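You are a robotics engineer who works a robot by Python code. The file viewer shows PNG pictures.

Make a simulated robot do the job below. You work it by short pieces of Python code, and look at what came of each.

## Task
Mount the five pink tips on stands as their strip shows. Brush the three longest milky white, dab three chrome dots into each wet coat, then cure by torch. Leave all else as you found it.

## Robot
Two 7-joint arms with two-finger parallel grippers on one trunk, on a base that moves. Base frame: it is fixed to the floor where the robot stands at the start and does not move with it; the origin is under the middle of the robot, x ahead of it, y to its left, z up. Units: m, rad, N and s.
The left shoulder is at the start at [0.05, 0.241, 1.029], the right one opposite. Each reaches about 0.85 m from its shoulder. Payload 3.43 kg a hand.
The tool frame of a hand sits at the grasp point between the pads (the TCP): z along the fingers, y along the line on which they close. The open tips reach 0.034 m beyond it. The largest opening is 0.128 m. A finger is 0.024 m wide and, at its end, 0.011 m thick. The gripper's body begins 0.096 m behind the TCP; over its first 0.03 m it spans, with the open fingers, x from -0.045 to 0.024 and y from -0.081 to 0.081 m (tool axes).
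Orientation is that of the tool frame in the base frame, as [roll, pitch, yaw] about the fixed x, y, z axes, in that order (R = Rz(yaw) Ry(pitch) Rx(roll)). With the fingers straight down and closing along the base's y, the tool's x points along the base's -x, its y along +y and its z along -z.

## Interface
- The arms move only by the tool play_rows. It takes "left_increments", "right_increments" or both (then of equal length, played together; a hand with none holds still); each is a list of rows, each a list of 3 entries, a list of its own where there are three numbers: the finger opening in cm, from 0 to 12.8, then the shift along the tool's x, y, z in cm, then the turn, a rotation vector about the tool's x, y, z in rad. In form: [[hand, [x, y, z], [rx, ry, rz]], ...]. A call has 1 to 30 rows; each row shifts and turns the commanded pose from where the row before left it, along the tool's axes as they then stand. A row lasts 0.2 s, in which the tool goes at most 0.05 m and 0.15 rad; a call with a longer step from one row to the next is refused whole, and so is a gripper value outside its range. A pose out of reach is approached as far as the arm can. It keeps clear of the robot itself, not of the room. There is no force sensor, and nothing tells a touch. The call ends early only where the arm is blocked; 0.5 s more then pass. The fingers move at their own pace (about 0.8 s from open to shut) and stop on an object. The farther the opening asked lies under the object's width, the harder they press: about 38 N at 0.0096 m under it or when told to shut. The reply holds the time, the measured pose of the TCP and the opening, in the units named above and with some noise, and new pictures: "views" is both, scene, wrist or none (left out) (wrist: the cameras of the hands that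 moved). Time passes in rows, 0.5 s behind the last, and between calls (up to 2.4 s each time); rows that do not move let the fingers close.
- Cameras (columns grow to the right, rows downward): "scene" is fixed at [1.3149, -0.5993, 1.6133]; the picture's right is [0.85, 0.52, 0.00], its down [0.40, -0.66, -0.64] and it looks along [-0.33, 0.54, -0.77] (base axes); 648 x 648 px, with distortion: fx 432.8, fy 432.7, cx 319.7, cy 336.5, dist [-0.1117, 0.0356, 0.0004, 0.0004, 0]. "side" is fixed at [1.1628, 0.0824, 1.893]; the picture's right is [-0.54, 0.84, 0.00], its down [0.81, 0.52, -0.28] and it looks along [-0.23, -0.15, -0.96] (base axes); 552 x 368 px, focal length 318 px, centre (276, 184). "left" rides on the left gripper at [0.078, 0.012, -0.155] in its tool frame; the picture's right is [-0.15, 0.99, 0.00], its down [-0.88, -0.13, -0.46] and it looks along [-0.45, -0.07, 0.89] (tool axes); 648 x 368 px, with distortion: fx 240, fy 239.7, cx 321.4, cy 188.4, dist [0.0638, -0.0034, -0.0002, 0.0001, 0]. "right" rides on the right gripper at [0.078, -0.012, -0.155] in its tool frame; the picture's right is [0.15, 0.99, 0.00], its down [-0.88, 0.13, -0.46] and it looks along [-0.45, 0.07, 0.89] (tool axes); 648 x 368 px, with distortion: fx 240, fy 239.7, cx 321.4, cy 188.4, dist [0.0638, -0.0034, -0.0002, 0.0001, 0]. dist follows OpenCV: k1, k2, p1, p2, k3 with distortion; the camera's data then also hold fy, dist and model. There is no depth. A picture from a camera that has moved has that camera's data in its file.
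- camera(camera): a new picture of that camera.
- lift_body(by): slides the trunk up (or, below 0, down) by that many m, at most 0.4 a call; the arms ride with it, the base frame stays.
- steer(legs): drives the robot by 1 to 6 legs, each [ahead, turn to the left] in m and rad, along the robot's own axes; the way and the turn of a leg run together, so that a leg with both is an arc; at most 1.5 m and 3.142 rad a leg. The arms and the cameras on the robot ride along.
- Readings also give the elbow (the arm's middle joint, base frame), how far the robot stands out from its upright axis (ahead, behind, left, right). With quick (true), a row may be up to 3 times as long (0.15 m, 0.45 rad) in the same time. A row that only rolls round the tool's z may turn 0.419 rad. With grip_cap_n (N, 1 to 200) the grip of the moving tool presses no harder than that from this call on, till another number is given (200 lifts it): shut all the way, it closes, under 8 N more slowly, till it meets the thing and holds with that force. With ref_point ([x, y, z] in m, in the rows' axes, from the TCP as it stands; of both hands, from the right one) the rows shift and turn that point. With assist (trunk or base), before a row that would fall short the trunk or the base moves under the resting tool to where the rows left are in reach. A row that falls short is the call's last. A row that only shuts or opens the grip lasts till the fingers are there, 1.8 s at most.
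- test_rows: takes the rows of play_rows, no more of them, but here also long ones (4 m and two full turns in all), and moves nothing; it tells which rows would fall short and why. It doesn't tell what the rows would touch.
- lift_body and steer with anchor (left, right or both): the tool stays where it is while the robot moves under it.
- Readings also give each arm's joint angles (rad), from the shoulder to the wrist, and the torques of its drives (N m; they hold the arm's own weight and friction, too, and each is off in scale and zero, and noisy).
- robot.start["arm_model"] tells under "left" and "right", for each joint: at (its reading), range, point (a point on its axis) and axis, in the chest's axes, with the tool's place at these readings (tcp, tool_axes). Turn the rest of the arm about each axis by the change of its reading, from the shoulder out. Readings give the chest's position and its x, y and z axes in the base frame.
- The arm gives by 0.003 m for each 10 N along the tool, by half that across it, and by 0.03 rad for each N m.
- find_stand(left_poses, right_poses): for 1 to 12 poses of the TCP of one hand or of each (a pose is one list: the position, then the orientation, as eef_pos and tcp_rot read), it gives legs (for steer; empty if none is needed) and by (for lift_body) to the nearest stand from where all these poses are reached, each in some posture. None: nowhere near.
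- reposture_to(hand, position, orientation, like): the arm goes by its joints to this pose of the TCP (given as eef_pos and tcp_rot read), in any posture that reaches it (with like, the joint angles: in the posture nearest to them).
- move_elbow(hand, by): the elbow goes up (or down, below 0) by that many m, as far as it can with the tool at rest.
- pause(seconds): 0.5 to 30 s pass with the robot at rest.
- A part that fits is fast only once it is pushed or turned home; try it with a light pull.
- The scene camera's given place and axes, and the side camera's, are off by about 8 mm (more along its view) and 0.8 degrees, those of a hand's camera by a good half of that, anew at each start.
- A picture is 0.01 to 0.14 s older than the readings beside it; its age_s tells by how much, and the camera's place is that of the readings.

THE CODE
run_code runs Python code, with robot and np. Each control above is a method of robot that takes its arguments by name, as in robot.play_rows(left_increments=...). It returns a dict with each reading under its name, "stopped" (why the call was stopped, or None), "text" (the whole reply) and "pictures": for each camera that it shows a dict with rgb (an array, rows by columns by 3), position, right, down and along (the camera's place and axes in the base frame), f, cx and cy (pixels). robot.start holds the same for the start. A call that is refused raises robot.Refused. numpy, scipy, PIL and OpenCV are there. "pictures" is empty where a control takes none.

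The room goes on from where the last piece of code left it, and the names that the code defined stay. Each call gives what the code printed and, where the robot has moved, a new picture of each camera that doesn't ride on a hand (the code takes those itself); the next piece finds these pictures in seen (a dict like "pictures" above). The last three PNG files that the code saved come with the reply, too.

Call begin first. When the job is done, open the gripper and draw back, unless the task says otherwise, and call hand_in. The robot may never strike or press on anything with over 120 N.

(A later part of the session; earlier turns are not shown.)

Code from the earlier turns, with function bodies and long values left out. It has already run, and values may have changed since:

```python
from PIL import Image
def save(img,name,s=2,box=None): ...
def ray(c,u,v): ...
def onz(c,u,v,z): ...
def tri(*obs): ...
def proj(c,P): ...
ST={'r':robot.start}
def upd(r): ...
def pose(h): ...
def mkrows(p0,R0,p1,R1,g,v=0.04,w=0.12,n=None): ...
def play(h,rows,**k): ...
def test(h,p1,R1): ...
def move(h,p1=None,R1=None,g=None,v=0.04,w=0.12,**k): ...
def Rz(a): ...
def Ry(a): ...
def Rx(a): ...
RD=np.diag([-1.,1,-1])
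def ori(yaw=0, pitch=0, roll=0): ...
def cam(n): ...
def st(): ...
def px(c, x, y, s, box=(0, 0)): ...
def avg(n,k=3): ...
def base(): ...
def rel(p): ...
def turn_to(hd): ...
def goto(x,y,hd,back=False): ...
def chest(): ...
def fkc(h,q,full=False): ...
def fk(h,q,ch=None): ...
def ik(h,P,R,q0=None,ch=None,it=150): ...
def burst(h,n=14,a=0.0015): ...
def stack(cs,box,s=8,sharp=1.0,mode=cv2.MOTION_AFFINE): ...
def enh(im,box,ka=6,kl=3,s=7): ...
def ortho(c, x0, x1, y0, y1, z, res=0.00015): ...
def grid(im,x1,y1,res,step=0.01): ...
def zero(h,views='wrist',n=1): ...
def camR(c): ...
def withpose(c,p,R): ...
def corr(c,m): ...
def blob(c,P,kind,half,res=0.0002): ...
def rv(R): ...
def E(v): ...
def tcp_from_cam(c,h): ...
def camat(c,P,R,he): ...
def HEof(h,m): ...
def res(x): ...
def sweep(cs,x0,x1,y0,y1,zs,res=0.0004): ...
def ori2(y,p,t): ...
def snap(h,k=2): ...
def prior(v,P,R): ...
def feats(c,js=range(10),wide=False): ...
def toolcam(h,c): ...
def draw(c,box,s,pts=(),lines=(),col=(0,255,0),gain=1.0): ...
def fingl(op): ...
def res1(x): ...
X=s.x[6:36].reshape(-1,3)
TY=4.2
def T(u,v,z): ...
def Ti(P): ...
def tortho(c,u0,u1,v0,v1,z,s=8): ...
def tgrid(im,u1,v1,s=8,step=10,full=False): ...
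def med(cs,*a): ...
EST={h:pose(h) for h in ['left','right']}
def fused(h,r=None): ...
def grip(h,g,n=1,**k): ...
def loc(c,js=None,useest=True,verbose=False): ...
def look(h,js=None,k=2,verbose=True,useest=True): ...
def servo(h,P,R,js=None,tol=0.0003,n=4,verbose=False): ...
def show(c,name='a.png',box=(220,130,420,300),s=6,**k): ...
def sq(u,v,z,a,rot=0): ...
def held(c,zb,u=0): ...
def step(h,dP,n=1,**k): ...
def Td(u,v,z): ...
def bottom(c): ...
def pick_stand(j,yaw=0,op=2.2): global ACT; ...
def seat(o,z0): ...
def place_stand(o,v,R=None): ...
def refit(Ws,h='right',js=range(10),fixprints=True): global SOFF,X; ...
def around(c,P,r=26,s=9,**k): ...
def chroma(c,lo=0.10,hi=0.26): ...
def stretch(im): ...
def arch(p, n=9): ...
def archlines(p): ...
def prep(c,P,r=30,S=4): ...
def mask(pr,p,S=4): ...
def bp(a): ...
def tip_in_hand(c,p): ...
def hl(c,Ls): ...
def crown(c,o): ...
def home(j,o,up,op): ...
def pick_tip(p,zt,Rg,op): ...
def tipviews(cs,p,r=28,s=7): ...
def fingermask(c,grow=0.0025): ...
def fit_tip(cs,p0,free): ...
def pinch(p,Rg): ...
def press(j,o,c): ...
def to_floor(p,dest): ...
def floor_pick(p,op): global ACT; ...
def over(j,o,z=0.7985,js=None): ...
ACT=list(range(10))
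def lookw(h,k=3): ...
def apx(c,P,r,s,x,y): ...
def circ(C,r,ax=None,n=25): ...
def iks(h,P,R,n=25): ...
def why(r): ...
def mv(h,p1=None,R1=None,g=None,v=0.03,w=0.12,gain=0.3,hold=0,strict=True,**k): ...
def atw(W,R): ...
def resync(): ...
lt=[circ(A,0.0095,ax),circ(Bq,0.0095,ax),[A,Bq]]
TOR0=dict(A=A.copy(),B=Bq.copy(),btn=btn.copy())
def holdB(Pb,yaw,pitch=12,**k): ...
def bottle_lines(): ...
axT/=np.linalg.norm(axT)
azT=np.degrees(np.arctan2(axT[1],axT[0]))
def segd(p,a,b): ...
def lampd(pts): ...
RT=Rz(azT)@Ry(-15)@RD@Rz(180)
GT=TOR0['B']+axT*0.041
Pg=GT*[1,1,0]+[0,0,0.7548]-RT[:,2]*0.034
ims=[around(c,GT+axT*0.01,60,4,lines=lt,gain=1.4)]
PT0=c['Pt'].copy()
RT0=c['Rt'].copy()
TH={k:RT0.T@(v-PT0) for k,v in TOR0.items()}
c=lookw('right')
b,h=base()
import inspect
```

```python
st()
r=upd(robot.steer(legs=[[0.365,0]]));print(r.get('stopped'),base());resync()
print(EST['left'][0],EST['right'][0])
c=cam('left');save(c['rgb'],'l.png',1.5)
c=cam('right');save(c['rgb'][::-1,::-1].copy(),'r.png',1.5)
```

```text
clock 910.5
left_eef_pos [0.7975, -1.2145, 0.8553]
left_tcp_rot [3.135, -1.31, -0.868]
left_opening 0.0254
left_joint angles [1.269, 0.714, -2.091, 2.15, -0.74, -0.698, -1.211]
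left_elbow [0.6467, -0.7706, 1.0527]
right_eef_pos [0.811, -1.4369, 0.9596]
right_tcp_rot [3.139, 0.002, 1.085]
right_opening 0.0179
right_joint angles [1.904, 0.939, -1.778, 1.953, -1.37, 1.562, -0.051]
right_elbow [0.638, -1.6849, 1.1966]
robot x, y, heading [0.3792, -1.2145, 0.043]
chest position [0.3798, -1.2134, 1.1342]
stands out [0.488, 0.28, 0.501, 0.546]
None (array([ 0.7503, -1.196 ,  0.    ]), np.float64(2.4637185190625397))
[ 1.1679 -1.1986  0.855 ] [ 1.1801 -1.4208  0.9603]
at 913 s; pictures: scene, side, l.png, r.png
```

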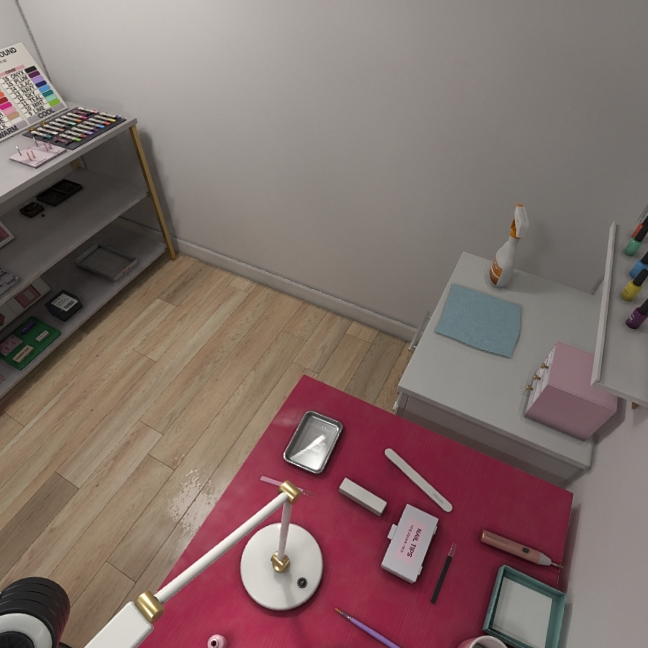

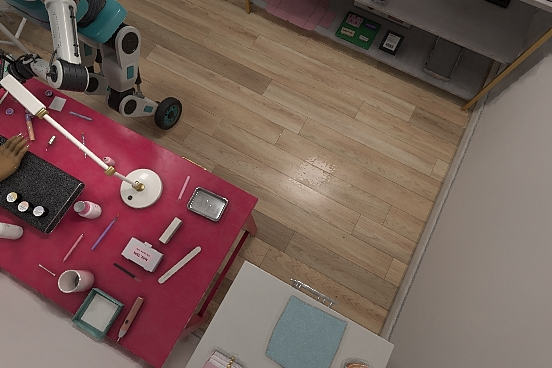

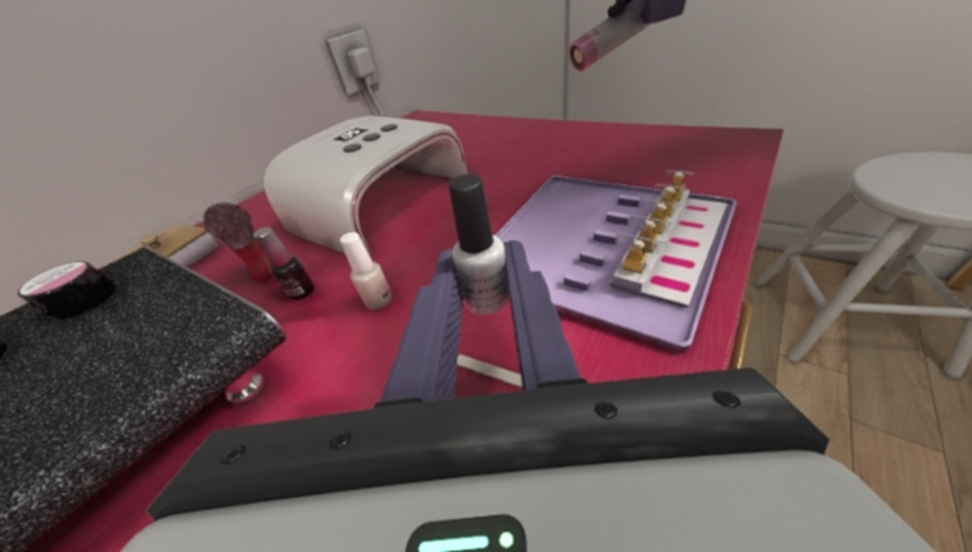

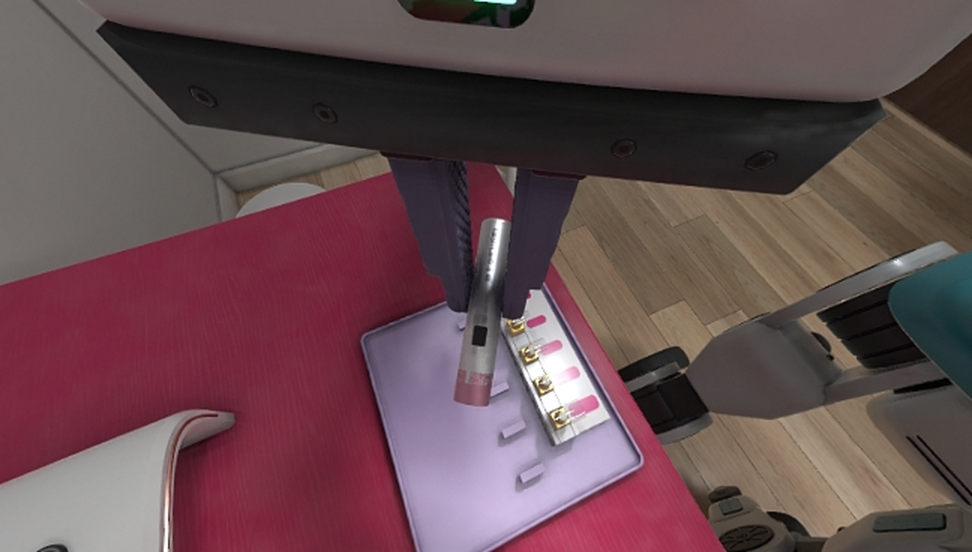

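```python
print(TH)
RTL=ori(-180,-15)
PTL=np.array([1.19,-1.585,0.90])
q,e,pts=ik('right',PTL,RTL);print(q.round(2),e)
q,e,pts=ik('right',PTL-[0,0,0.11],RTL,q);print(q.round(2),e)
mv('right',PTL,RTL,v=0.025,w=0.1)
c=lookw('right');save(c['rgb'][::-1,::-1].copy(),'r.png',1.5)
c2=cam('left');save(c2['rgb'],'l.png',1.5)
st()
```

```text
{'A': array([ 0.0558, -0.0001,  0.0433]), 'B': array([-0.0365, -0.    ,  0.0186]), 'btn': array([0.0281, 0.0016, 0.0234])}
[ 1.86  1.47 -1.89  2.05 -1.72  1.31  0.64] 2.757951335079619e-06
[ 1.65  1.4  -2.05  1.97 -1.91  0.99  0.73] 3.0300449816553212e-06
clock 916.8
left_eef_pos [1.169, -1.1988, 0.8553]
left_tcp_rot [3.137, -1.308, -0.87]
left_opening 0.0254
left_joint angles [1.269, 0.714, -2.093, 2.15, -0.74, -0.698, -1.211]
left_elbow [1.0141, -0.7547, 1.0533]
right_eef_pos [1.1908, -1.5868, 0.9]
right_tcp_rot [3.139, -0.262, 0.004]
right_opening 0.0179
right_joint angles [1.782, 1.475, -1.819, 2.047, -1.726, 1.318, 0.632]
right_elbow [0.873, -1.7427, 1.1384]
robot x, y, heading [0.7489, -1.1994, 0.04]
chest position [0.7506, -1.197, 1.1349]
stands out [0.475, 0.28, 0.501, 0.61]
at 917 s; pictures: scene, side, r.png, l.png
```

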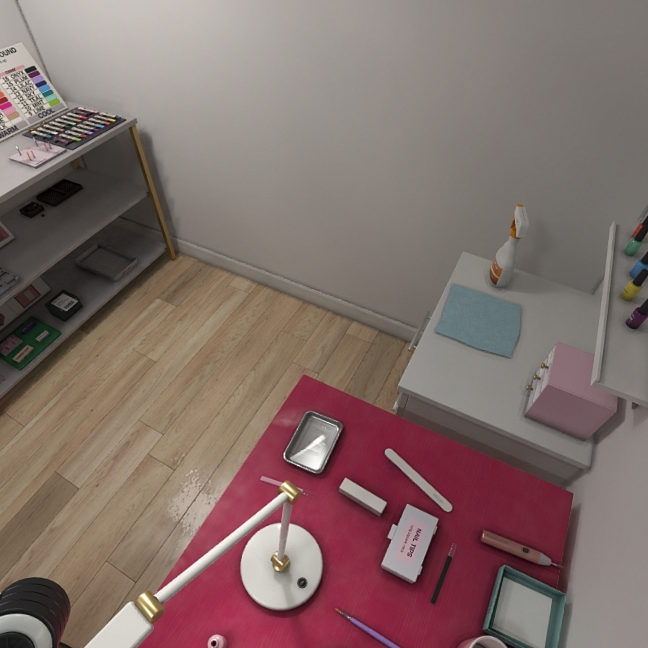

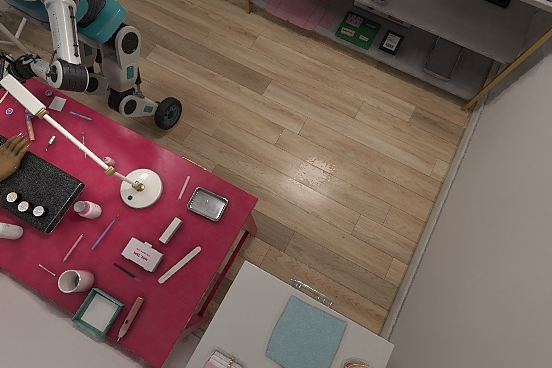

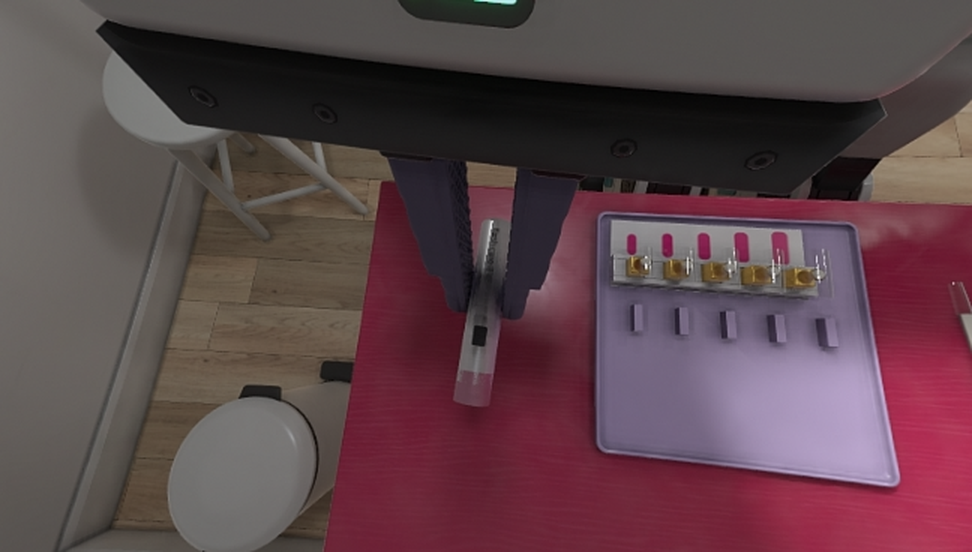

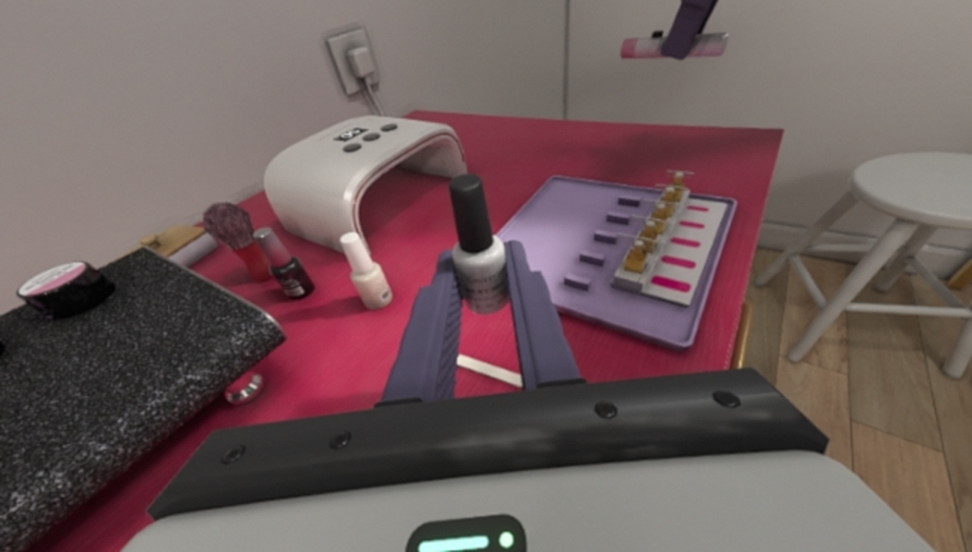

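```python
c=lookw('right')
print(onz(c,*px(c,360,350,1.5),0.75))
mv('right',[1.19,-1.585,0.80],RTL,v=0.02)
mv('right',[1.19,-1.585,0.7882],RTL,v=0.004,hold=1)
r=ST['r'];print(r['right_eef_pos'],r['right_joint torques'])
c2=cam('left');save(c2['rgb'],'l.png',5,(380,40,500,130))
grip('right',2.3,2);grip('right',3.2,2)
c=lookw('right');a=c['rgb'][::-1,::-1].copy()
mv('right',[1.19,-1.585,0.83],RTL,v=0.01)
c=lookw('right');save(np.hstack([a[120:330,220:440],c['rgb'][::-1,::-1][120:330,220:440]]),'r.png',3)
```

```text
[ 1.2472 -1.6967  0.75  ]
[1.1883, -1.5836, 0.7876] [7.33, 0.05, 6.29, 0.29, -0.04, -0.37, 0.0]
at 925 s; pictures: scene, side, l.png, r.png
```

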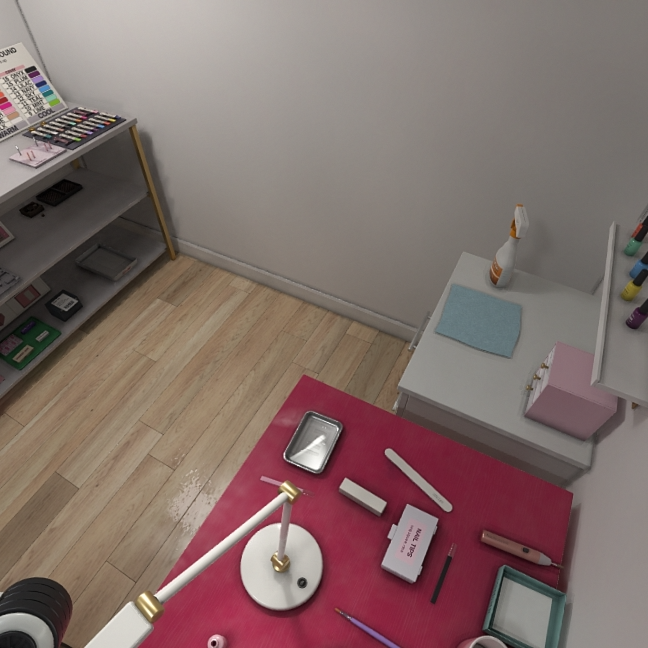

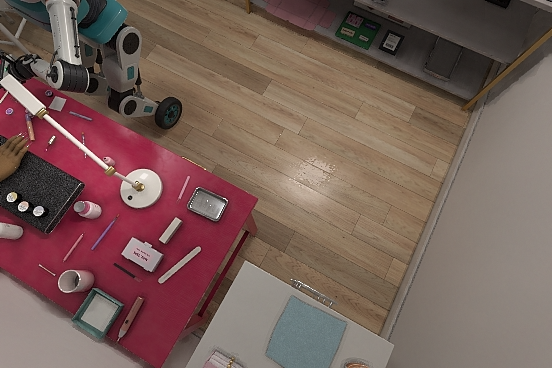

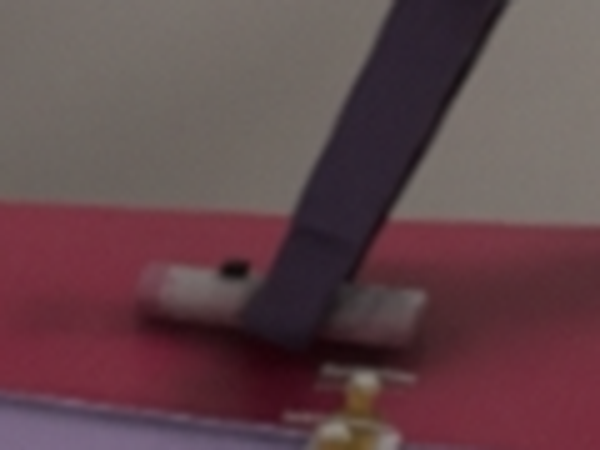

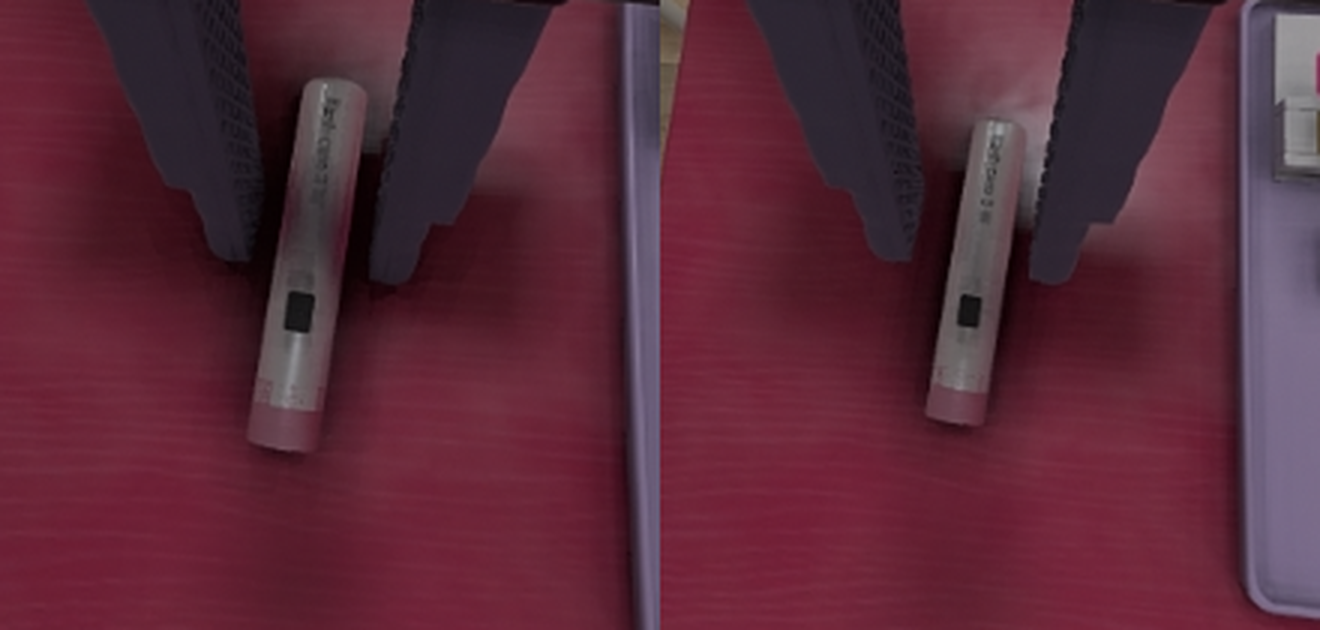

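```python
ca=lookw('right')
mv('right',[1.16,-1.66,0.82],ori(-130,-10),v=0.02)
cb=lookw('right')
S0=np.array([1.211,-1.585,0.7715])
save(np.hstack([around(ca,S0,40,7,gain=1.5),around(cb,S0,40,7,gain=1.5)]),'r.png',1)
```

```text
at 928 s; pictures: scene, side, r.png
```

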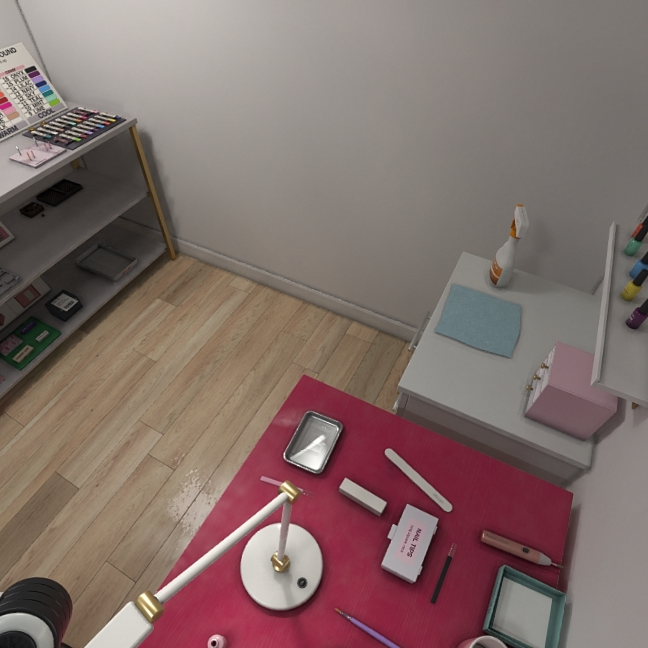

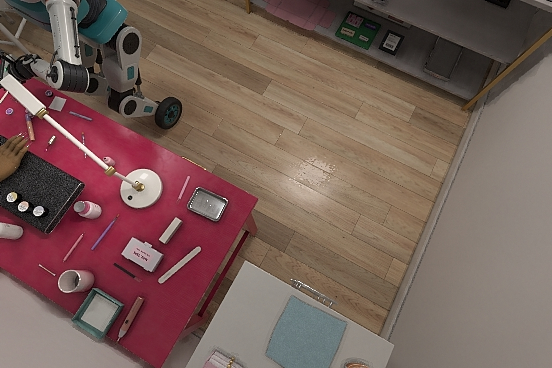

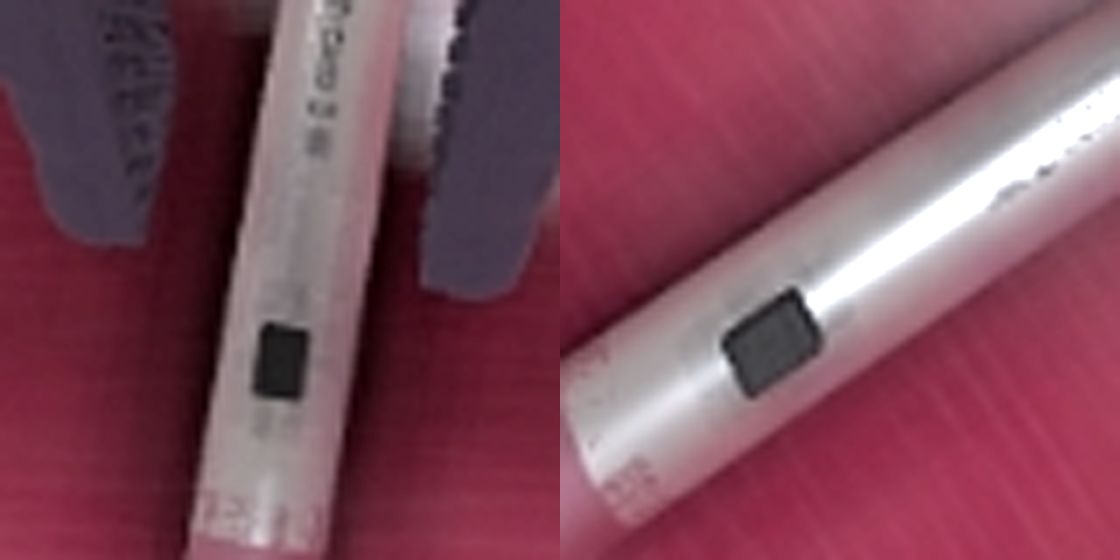

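```python
S1,res=tri(apx(ca,S0,40,7,281,362),apx(cb,S0,40,7,212,345));print(S1,res)
RV=ori(-180)
mv('right',S1+[0,0,0.034+0.025],RV,v=0.02)
grip('right',0,1)
c=lookw('right');print(EST['right'][0])
mv('right',S1+[0,0,0.034+0.005],RV,v=0.01,hold=1)
c=lookw('right');cl=cam('left')
save(cl['rgb'],'l.png',5,(360,30,500,130));save(c['rgb'][::-1,::-1].copy(),'r.png',3,(220,120,440,330))
print(EST['right'][0],c['tq'])
```

```text
[ 1.221  -1.5847  0.7734] [0.0002, 0.0002]
[ 1.2209 -1.5846  0.832 ]
[ 1.2215 -1.5844  0.812 ] [10.16  1.22  6.49 -0.03  0.08 -0.09  0.04]
at 933 s; pictures: scene, side, l.png, r.png
```

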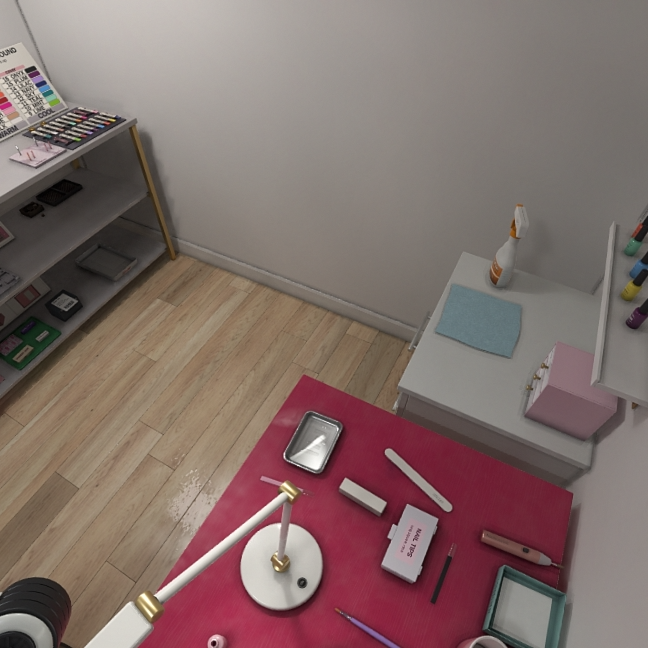

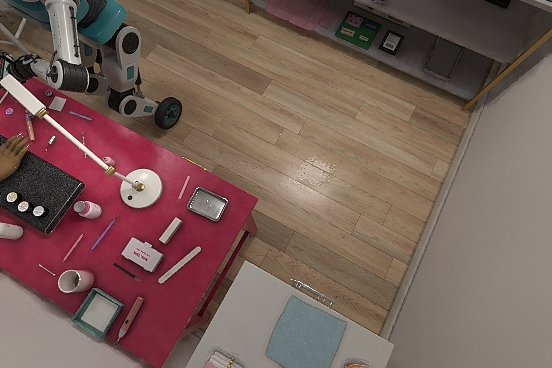

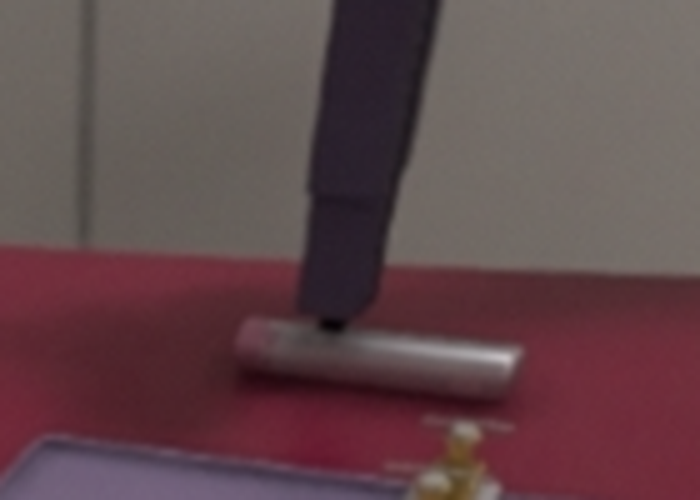

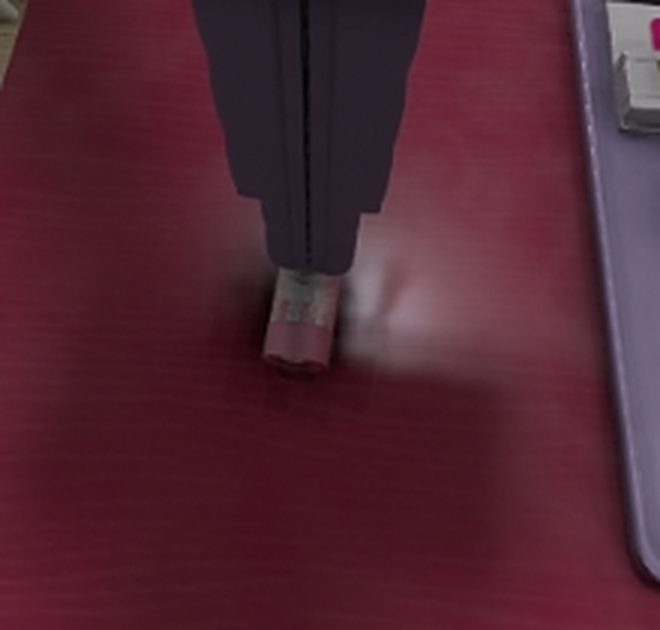

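```python
ims=[];P0=EST['right'][0].copy()
step('right',[0,0,-0.003],2)
for i in range(7):
    step('right',[0,0,-0.001]);c=snap('right',1)
    print(i,EST['right'][0][2].round(4),c['P'],c['tq'])
    ims.append(c['rgb'][::-1,::-1][180:300,270:370])
cl=cam('left');save(cl['rgb'],'l.png',5,(360,30,500,130))
save(np.hstack(ims),'r.png',2)
```

```text
0 0.808 [ 1.2212 -1.5839  0.807 ] [10.41  1.08  6.55  0.1   0.05 -0.09  0.02]
1 0.807 [ 1.2213 -1.5838  0.8075] [ 9.22  0.59  5.72 -0.18  0.   -0.18  0.05]
2 0.806 [ 1.2211 -1.5839  0.8075] [8.34 1.29 5.25 0.08 0.09 0.   0.06]
3 0.805 [ 1.2211 -1.584   0.8075] [ 7.97  0.88  4.81  0.12  0.05 -0.04  0.03]
4 0.804 [ 1.2211 -1.584   0.8074] [ 7.4   0.63  4.26 -0.08  0.02 -0.11  0.04]
5 0.803 [ 1.2212 -1.5839  0.8074] [ 6.63  0.41  3.48 -0.14 -0.01 -0.19  0.06]
6 0.802 [ 1.2213 -1.5838  0.8073] [ 6.31  0.13  3.72 -0.3  -0.03 -0.27  0.06]
at 940 s; pictures: scene, side, l.png, r.png
```

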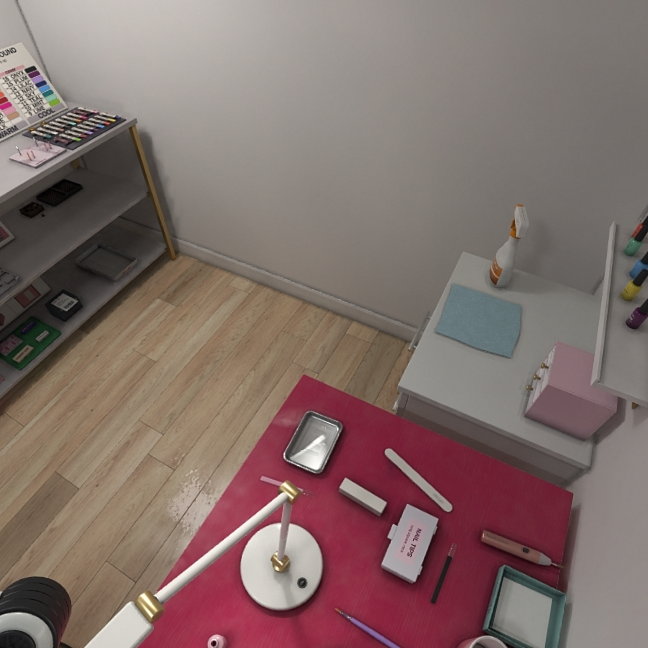

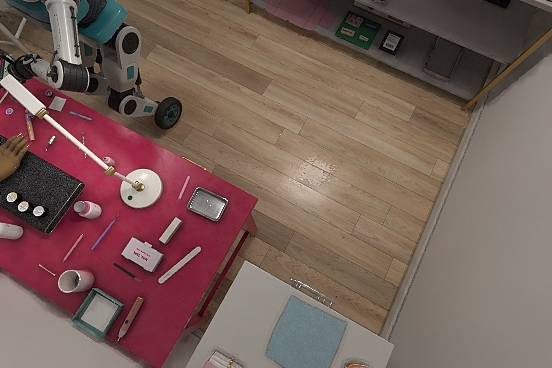

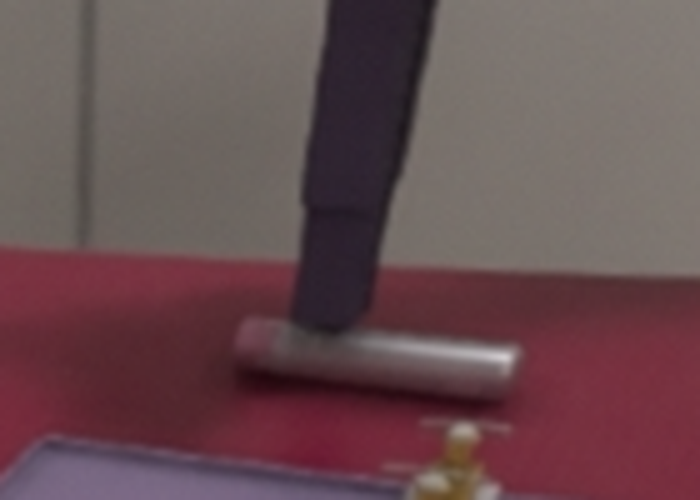

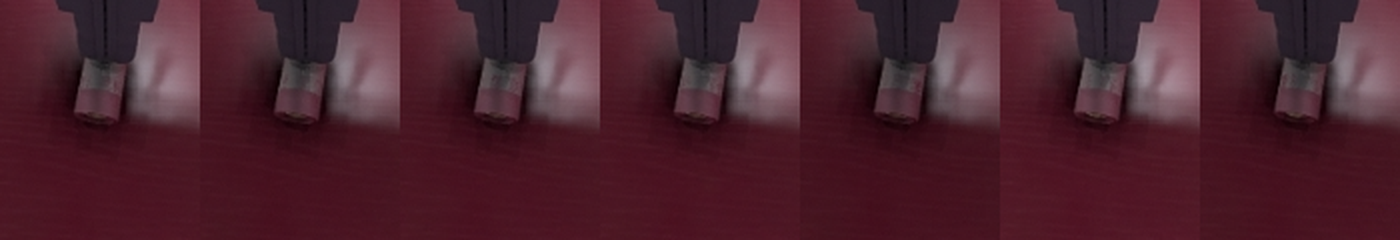

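```python
ims=[]
for i in range(6):
    step('right',[0.001,0,0]);c=snap('right',1)
    print(i,EST['right'][0].round(4),c['P'],c['tq'])
    ims.append(c['rgb'][::-1,::-1][180:300,270:370])
cl=cam('left');save(cl['rgb'],'l.png',5,(360,30,500,130))
save(np.hstack(ims),'r.png',2)
```

```text
0 [ 1.2225 -1.5844  0.802 ] [ 1.2213 -1.5838  0.8073] [ 6.08  0.56  3.6  -0.11 -0.05 -0.3   0.08]
1 [ 1.2235 -1.5844  0.802 ] [ 1.2234 -1.5838  0.8082] [ 6.29  1.04  3.46 -0.26 -0.05 -0.16  0.06]
2 [ 1.2245 -1.5844  0.802 ] [ 1.2249 -1.5838  0.8087] [ 6.17  0.6   3.46 -0.32 -0.01 -0.18  0.08]
3 [ 1.2255 -1.5844  0.802 ] [ 1.2243 -1.5835  0.8078] [ 5.81  0.15  3.54 -0.23  0.   -0.22  0.07]
4 [ 1.2265 -1.5844  0.802 ] [ 1.2269 -1.5839  0.8082] [ 6.35  0.7   3.29 -0.26  0.03 -0.14  0.05]
5 [ 1.2275 -1.5844  0.802 ] [ 1.2288 -1.5836  0.8085] [ 6.13  0.83  3.25 -0.12 -0.08 -0.16  0.06]
at 945 s; pictures: scene, side, l.png, r.png
```

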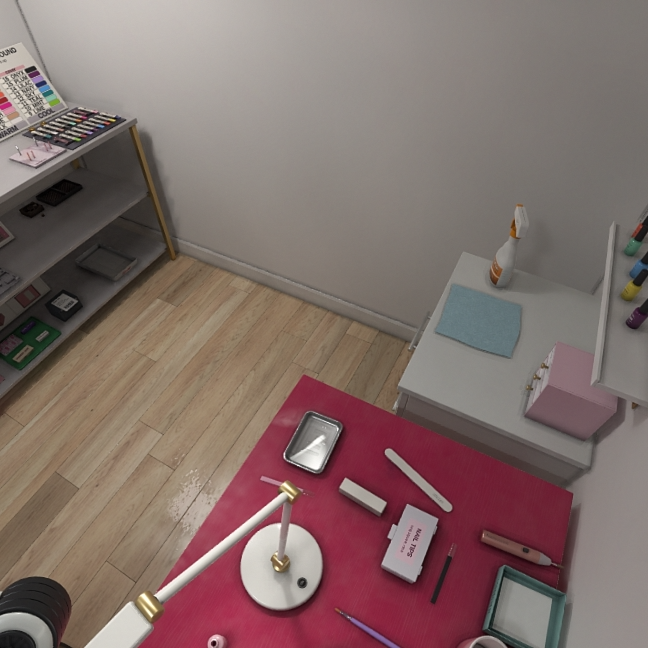

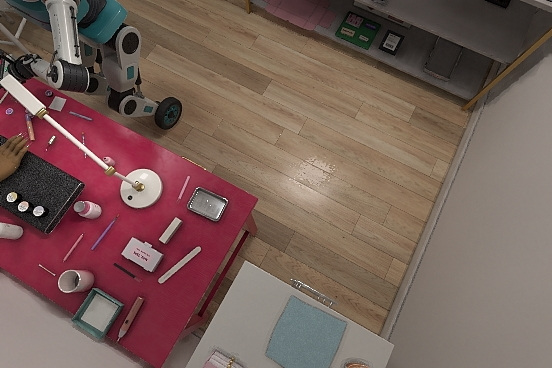

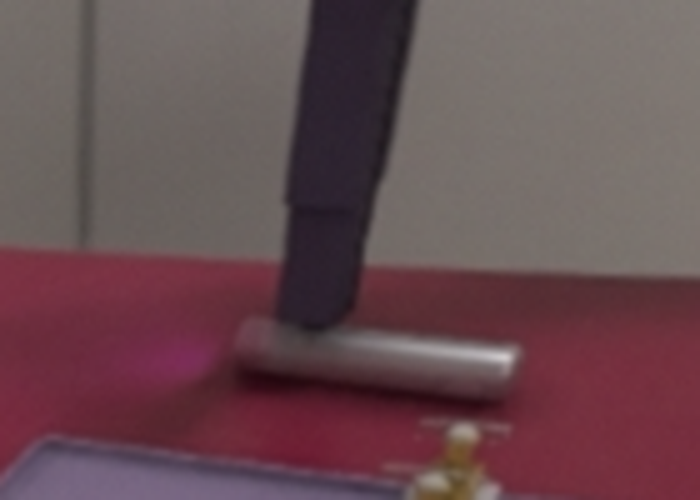

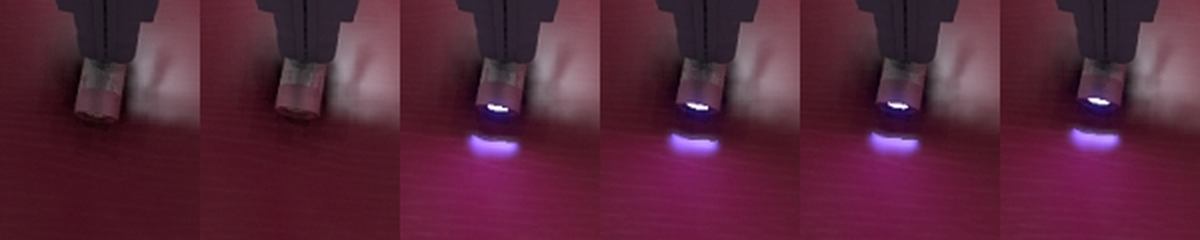

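```python
ims=[]
def im_(): 
    c=snap('right',1);print(EST['right'][0].round(4),c['P'],c['tq']);ims.append(c['rgb'][::-1,::-1][180:300,270:370])
step('right',[0,0,-0.0+0.009],3);im_()
step('right',[0,0,-0.009],4);im_()
for i in range(4):
    step('right',[-0.0018,0,0]);im_()
step('right',[0,0,0.009],3);im_()
save(np.hstack(ims),'r.png',2)
mv('right',EST['right'][0]+[-0.03,0,0.03],RV,v=0.02)
c=lookw('right');save(c['rgb'][::-1,::-1].copy(),'r2.png',3,(220,150,440,360))
```

```text
[ 1.2275 -1.5844  0.811 ] [ 1.226  -1.5843  0.8112] [10.1   0.54  6.46  0.    0.03 -0.05  0.05]
[ 1.2275 -1.5844  0.802 ] [ 1.2278 -1.5838  0.8075] [ 5.9   0.32  3.06 -0.01  0.05 -0.22  0.06]
[ 1.2257 -1.5844  0.802 ] [ 1.2263 -1.584   0.8065] [5.23 1.13 2.57 0.36 0.3  0.1  0.04]
[ 1.2239 -1.5844  0.802 ] [ 1.2247 -1.5833  0.8087] [5.75 0.9  3.19 0.08 0.19 0.01 0.08]
[ 1.2221 -1.5844  0.802 ] [ 1.2235 -1.5832  0.8086] [ 5.74  0.75  3.05  0.27  0.23 -0.09  0.04]
[ 1.2203 -1.5844  0.802 ] [ 1.2209 -1.5828  0.8074] [5.77 1.51 3.32 0.4  0.27 0.24 0.06]
[ 1.2203 -1.5844  0.811 ] [ 1.2194 -1.5844  0.8114] [ 9.71  0.3   6.41 -0.18  0.08 -0.14  0.07]
at 955 s; pictures: scene, side, r.png, r2.png
```

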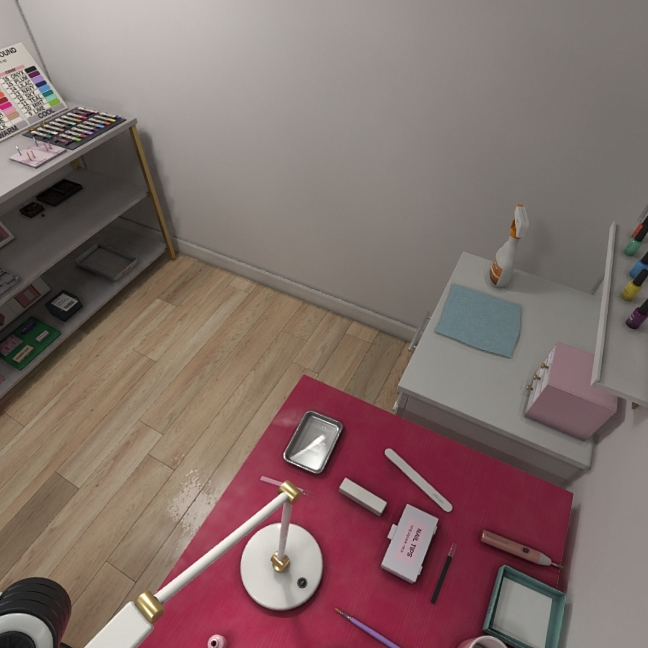

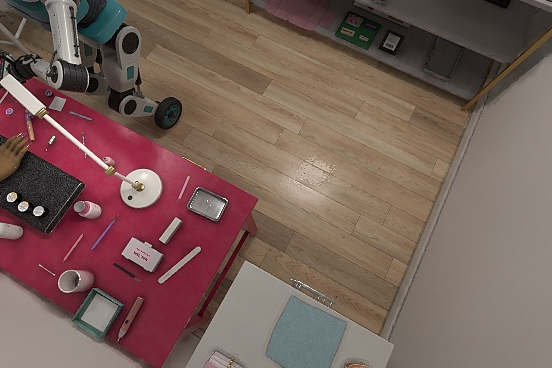

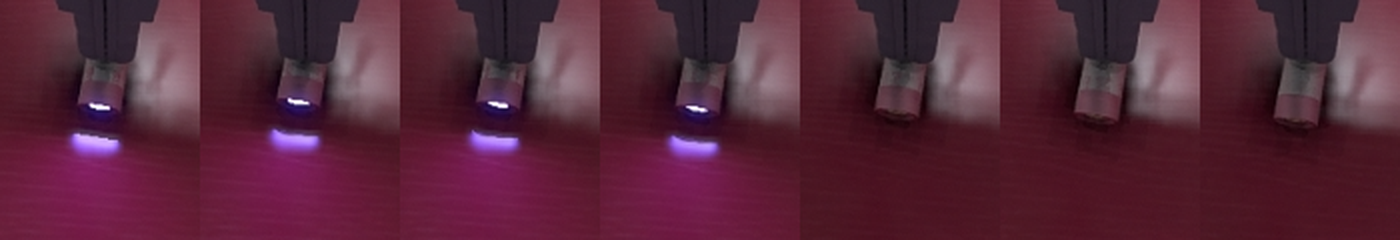

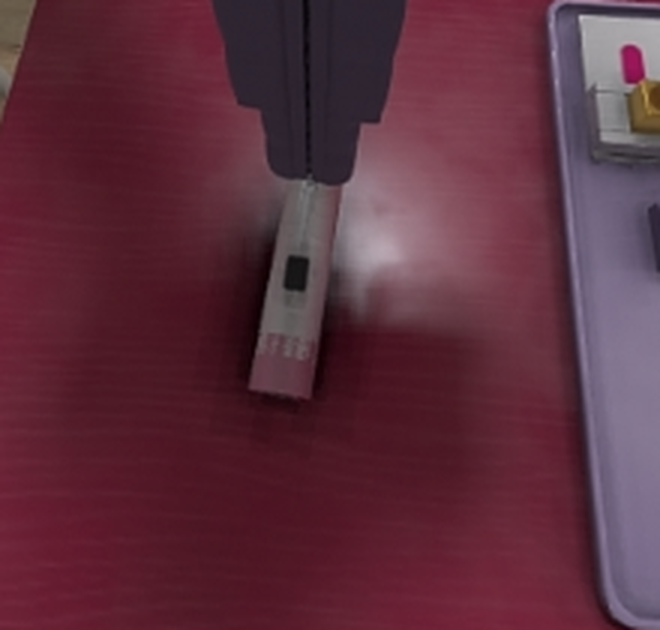

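```python
print(ACT, np.array([Ti(x) for x in X]))
mv('right',T(-20,-100,0.88),ori(-150),v=0.03,g=7)
Ws=[]
for P,R in [(T(10,-30,0.86),ori(TY-90,0)),(T(25,0,0.865),ori(TY,0))]:
    q,e,pts=ik('right',P,R);print(q.round(2),e)
    mv('right',P,R,v=0.025)
    Ws.append(snap('right',3))
save(np.vstack([w['rgb'][::-1,::-1] for w in Ws]),'r.png',1.6)
```

```text
[0, 1, 2, 3, 4, 5, 6, 7, 8, 9] [[-27.3503  61.0335   0.7596]
 [-26.501   31.0487   0.7598]
 [-25.4948   1.0132   0.7597]
 [-24.6055 -29.0288   0.7596]
 [-23.7205 -59.0653   0.7595]
 [  1.2837  60.8689   0.7933]
 [  0.9846  30.8168   0.7933]
 [  0.3186   0.847    0.7933]
 [  0.2288 -29.3269   0.7934]
 [ -0.3313 -59.54     0.7936]]
[ 1.6   1.07 -1.72  2.08 -1.63  1.45 -0.59] 1.2191778276847495e-07
[ 1.6   0.95 -1.73  2.02 -1.62  1.44 -2.1 ] 4.10715473359041e-06
at 963 s; pictures: scene, side, r.png
```

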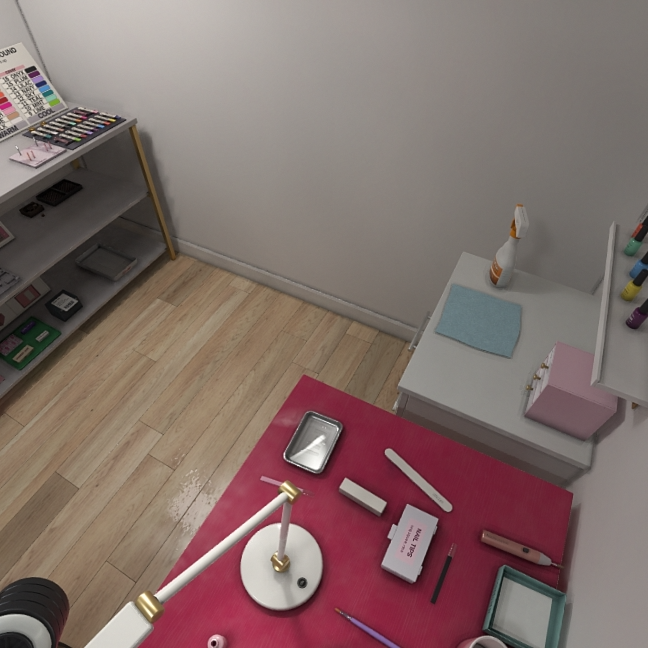

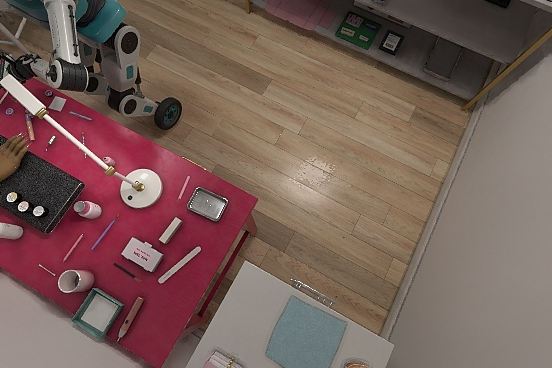

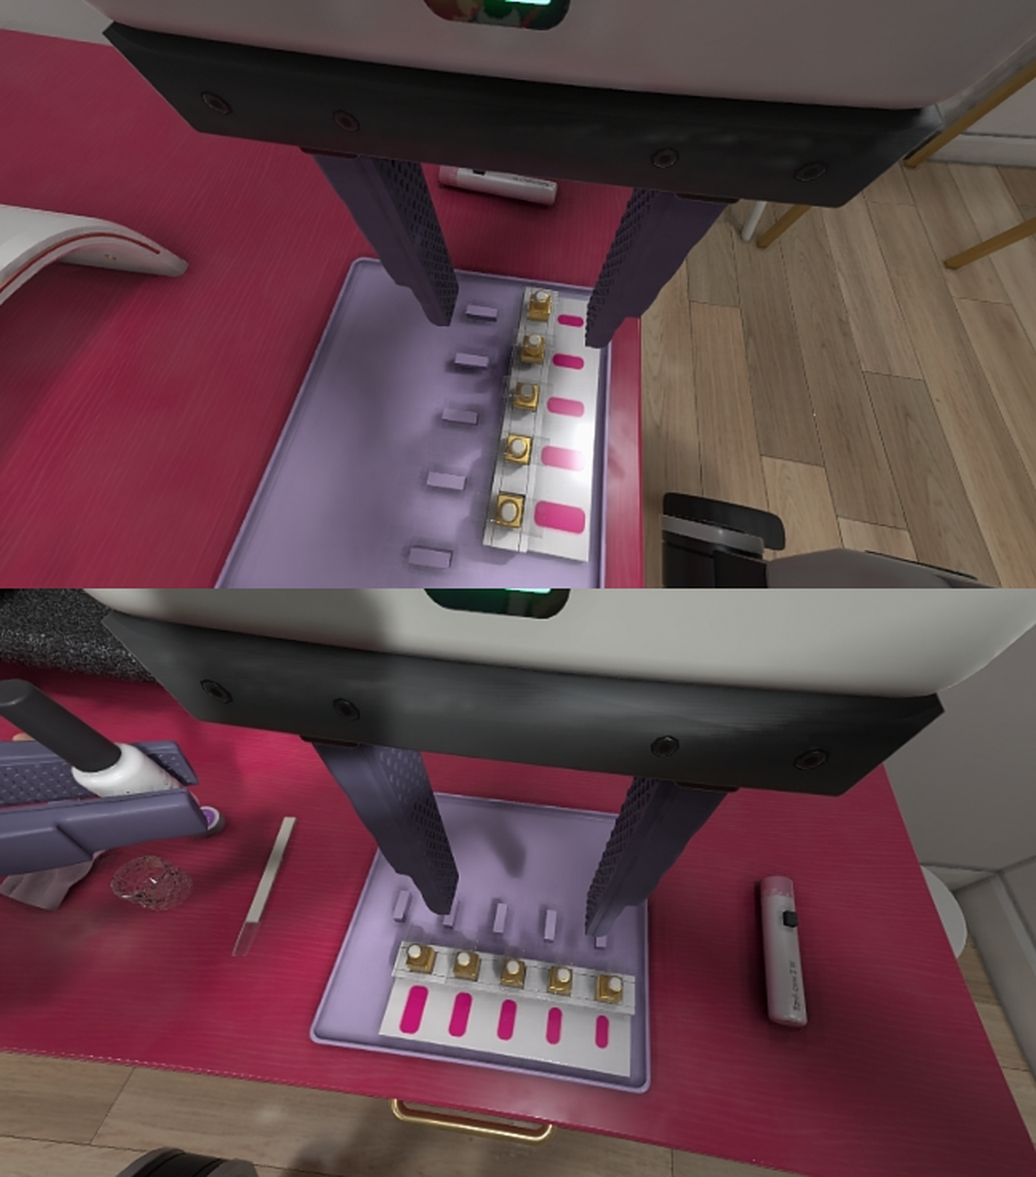

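```python
Wf=refit(Ws)
EST['right']=(Wf[-1]['Pt'],Wf[-1]['Rt'])
cs=[cam('scene') for i in range(6)]
im=np.mean([c['rgb'] for c in cs],0).astype(np.uint8)
a=np.array(Image.fromarray(im).crop((0,90,140,190)).resize((980,700),Image.LANCZOS))
b=np.array(Image.fromarray(im).crop((250,400,390,500)).resize((980,700),Image.LANCZOS))
save(np.vstack([a,b]),'s.png',1)
bs=burst('right',16)
save(stack(bs,(235,205,410,310),7),'r.png',1)
```

```text
strip shift [ 0.0343 -0.2756  0.    ] 0.029696401694900072 nobs 15
[[-27.3471  60.7569   0.7596]
 [-26.4823  30.7725   0.7598]
 [-25.4605   0.7376   0.7597]
 [-24.5556 -29.304    0.7596]
 [-23.6551 -59.34     0.7595]
 [  1.4449  60.5765   0.7932]
 [  1.168   30.7135   0.7925]
 [  0.4243   0.6031   0.7933]
 [  0.381  -29.607    0.7934]
 [ -0.4317 -59.6849   0.7936]]
at 970 s; pictures: scene, side, s.png, r.png
```

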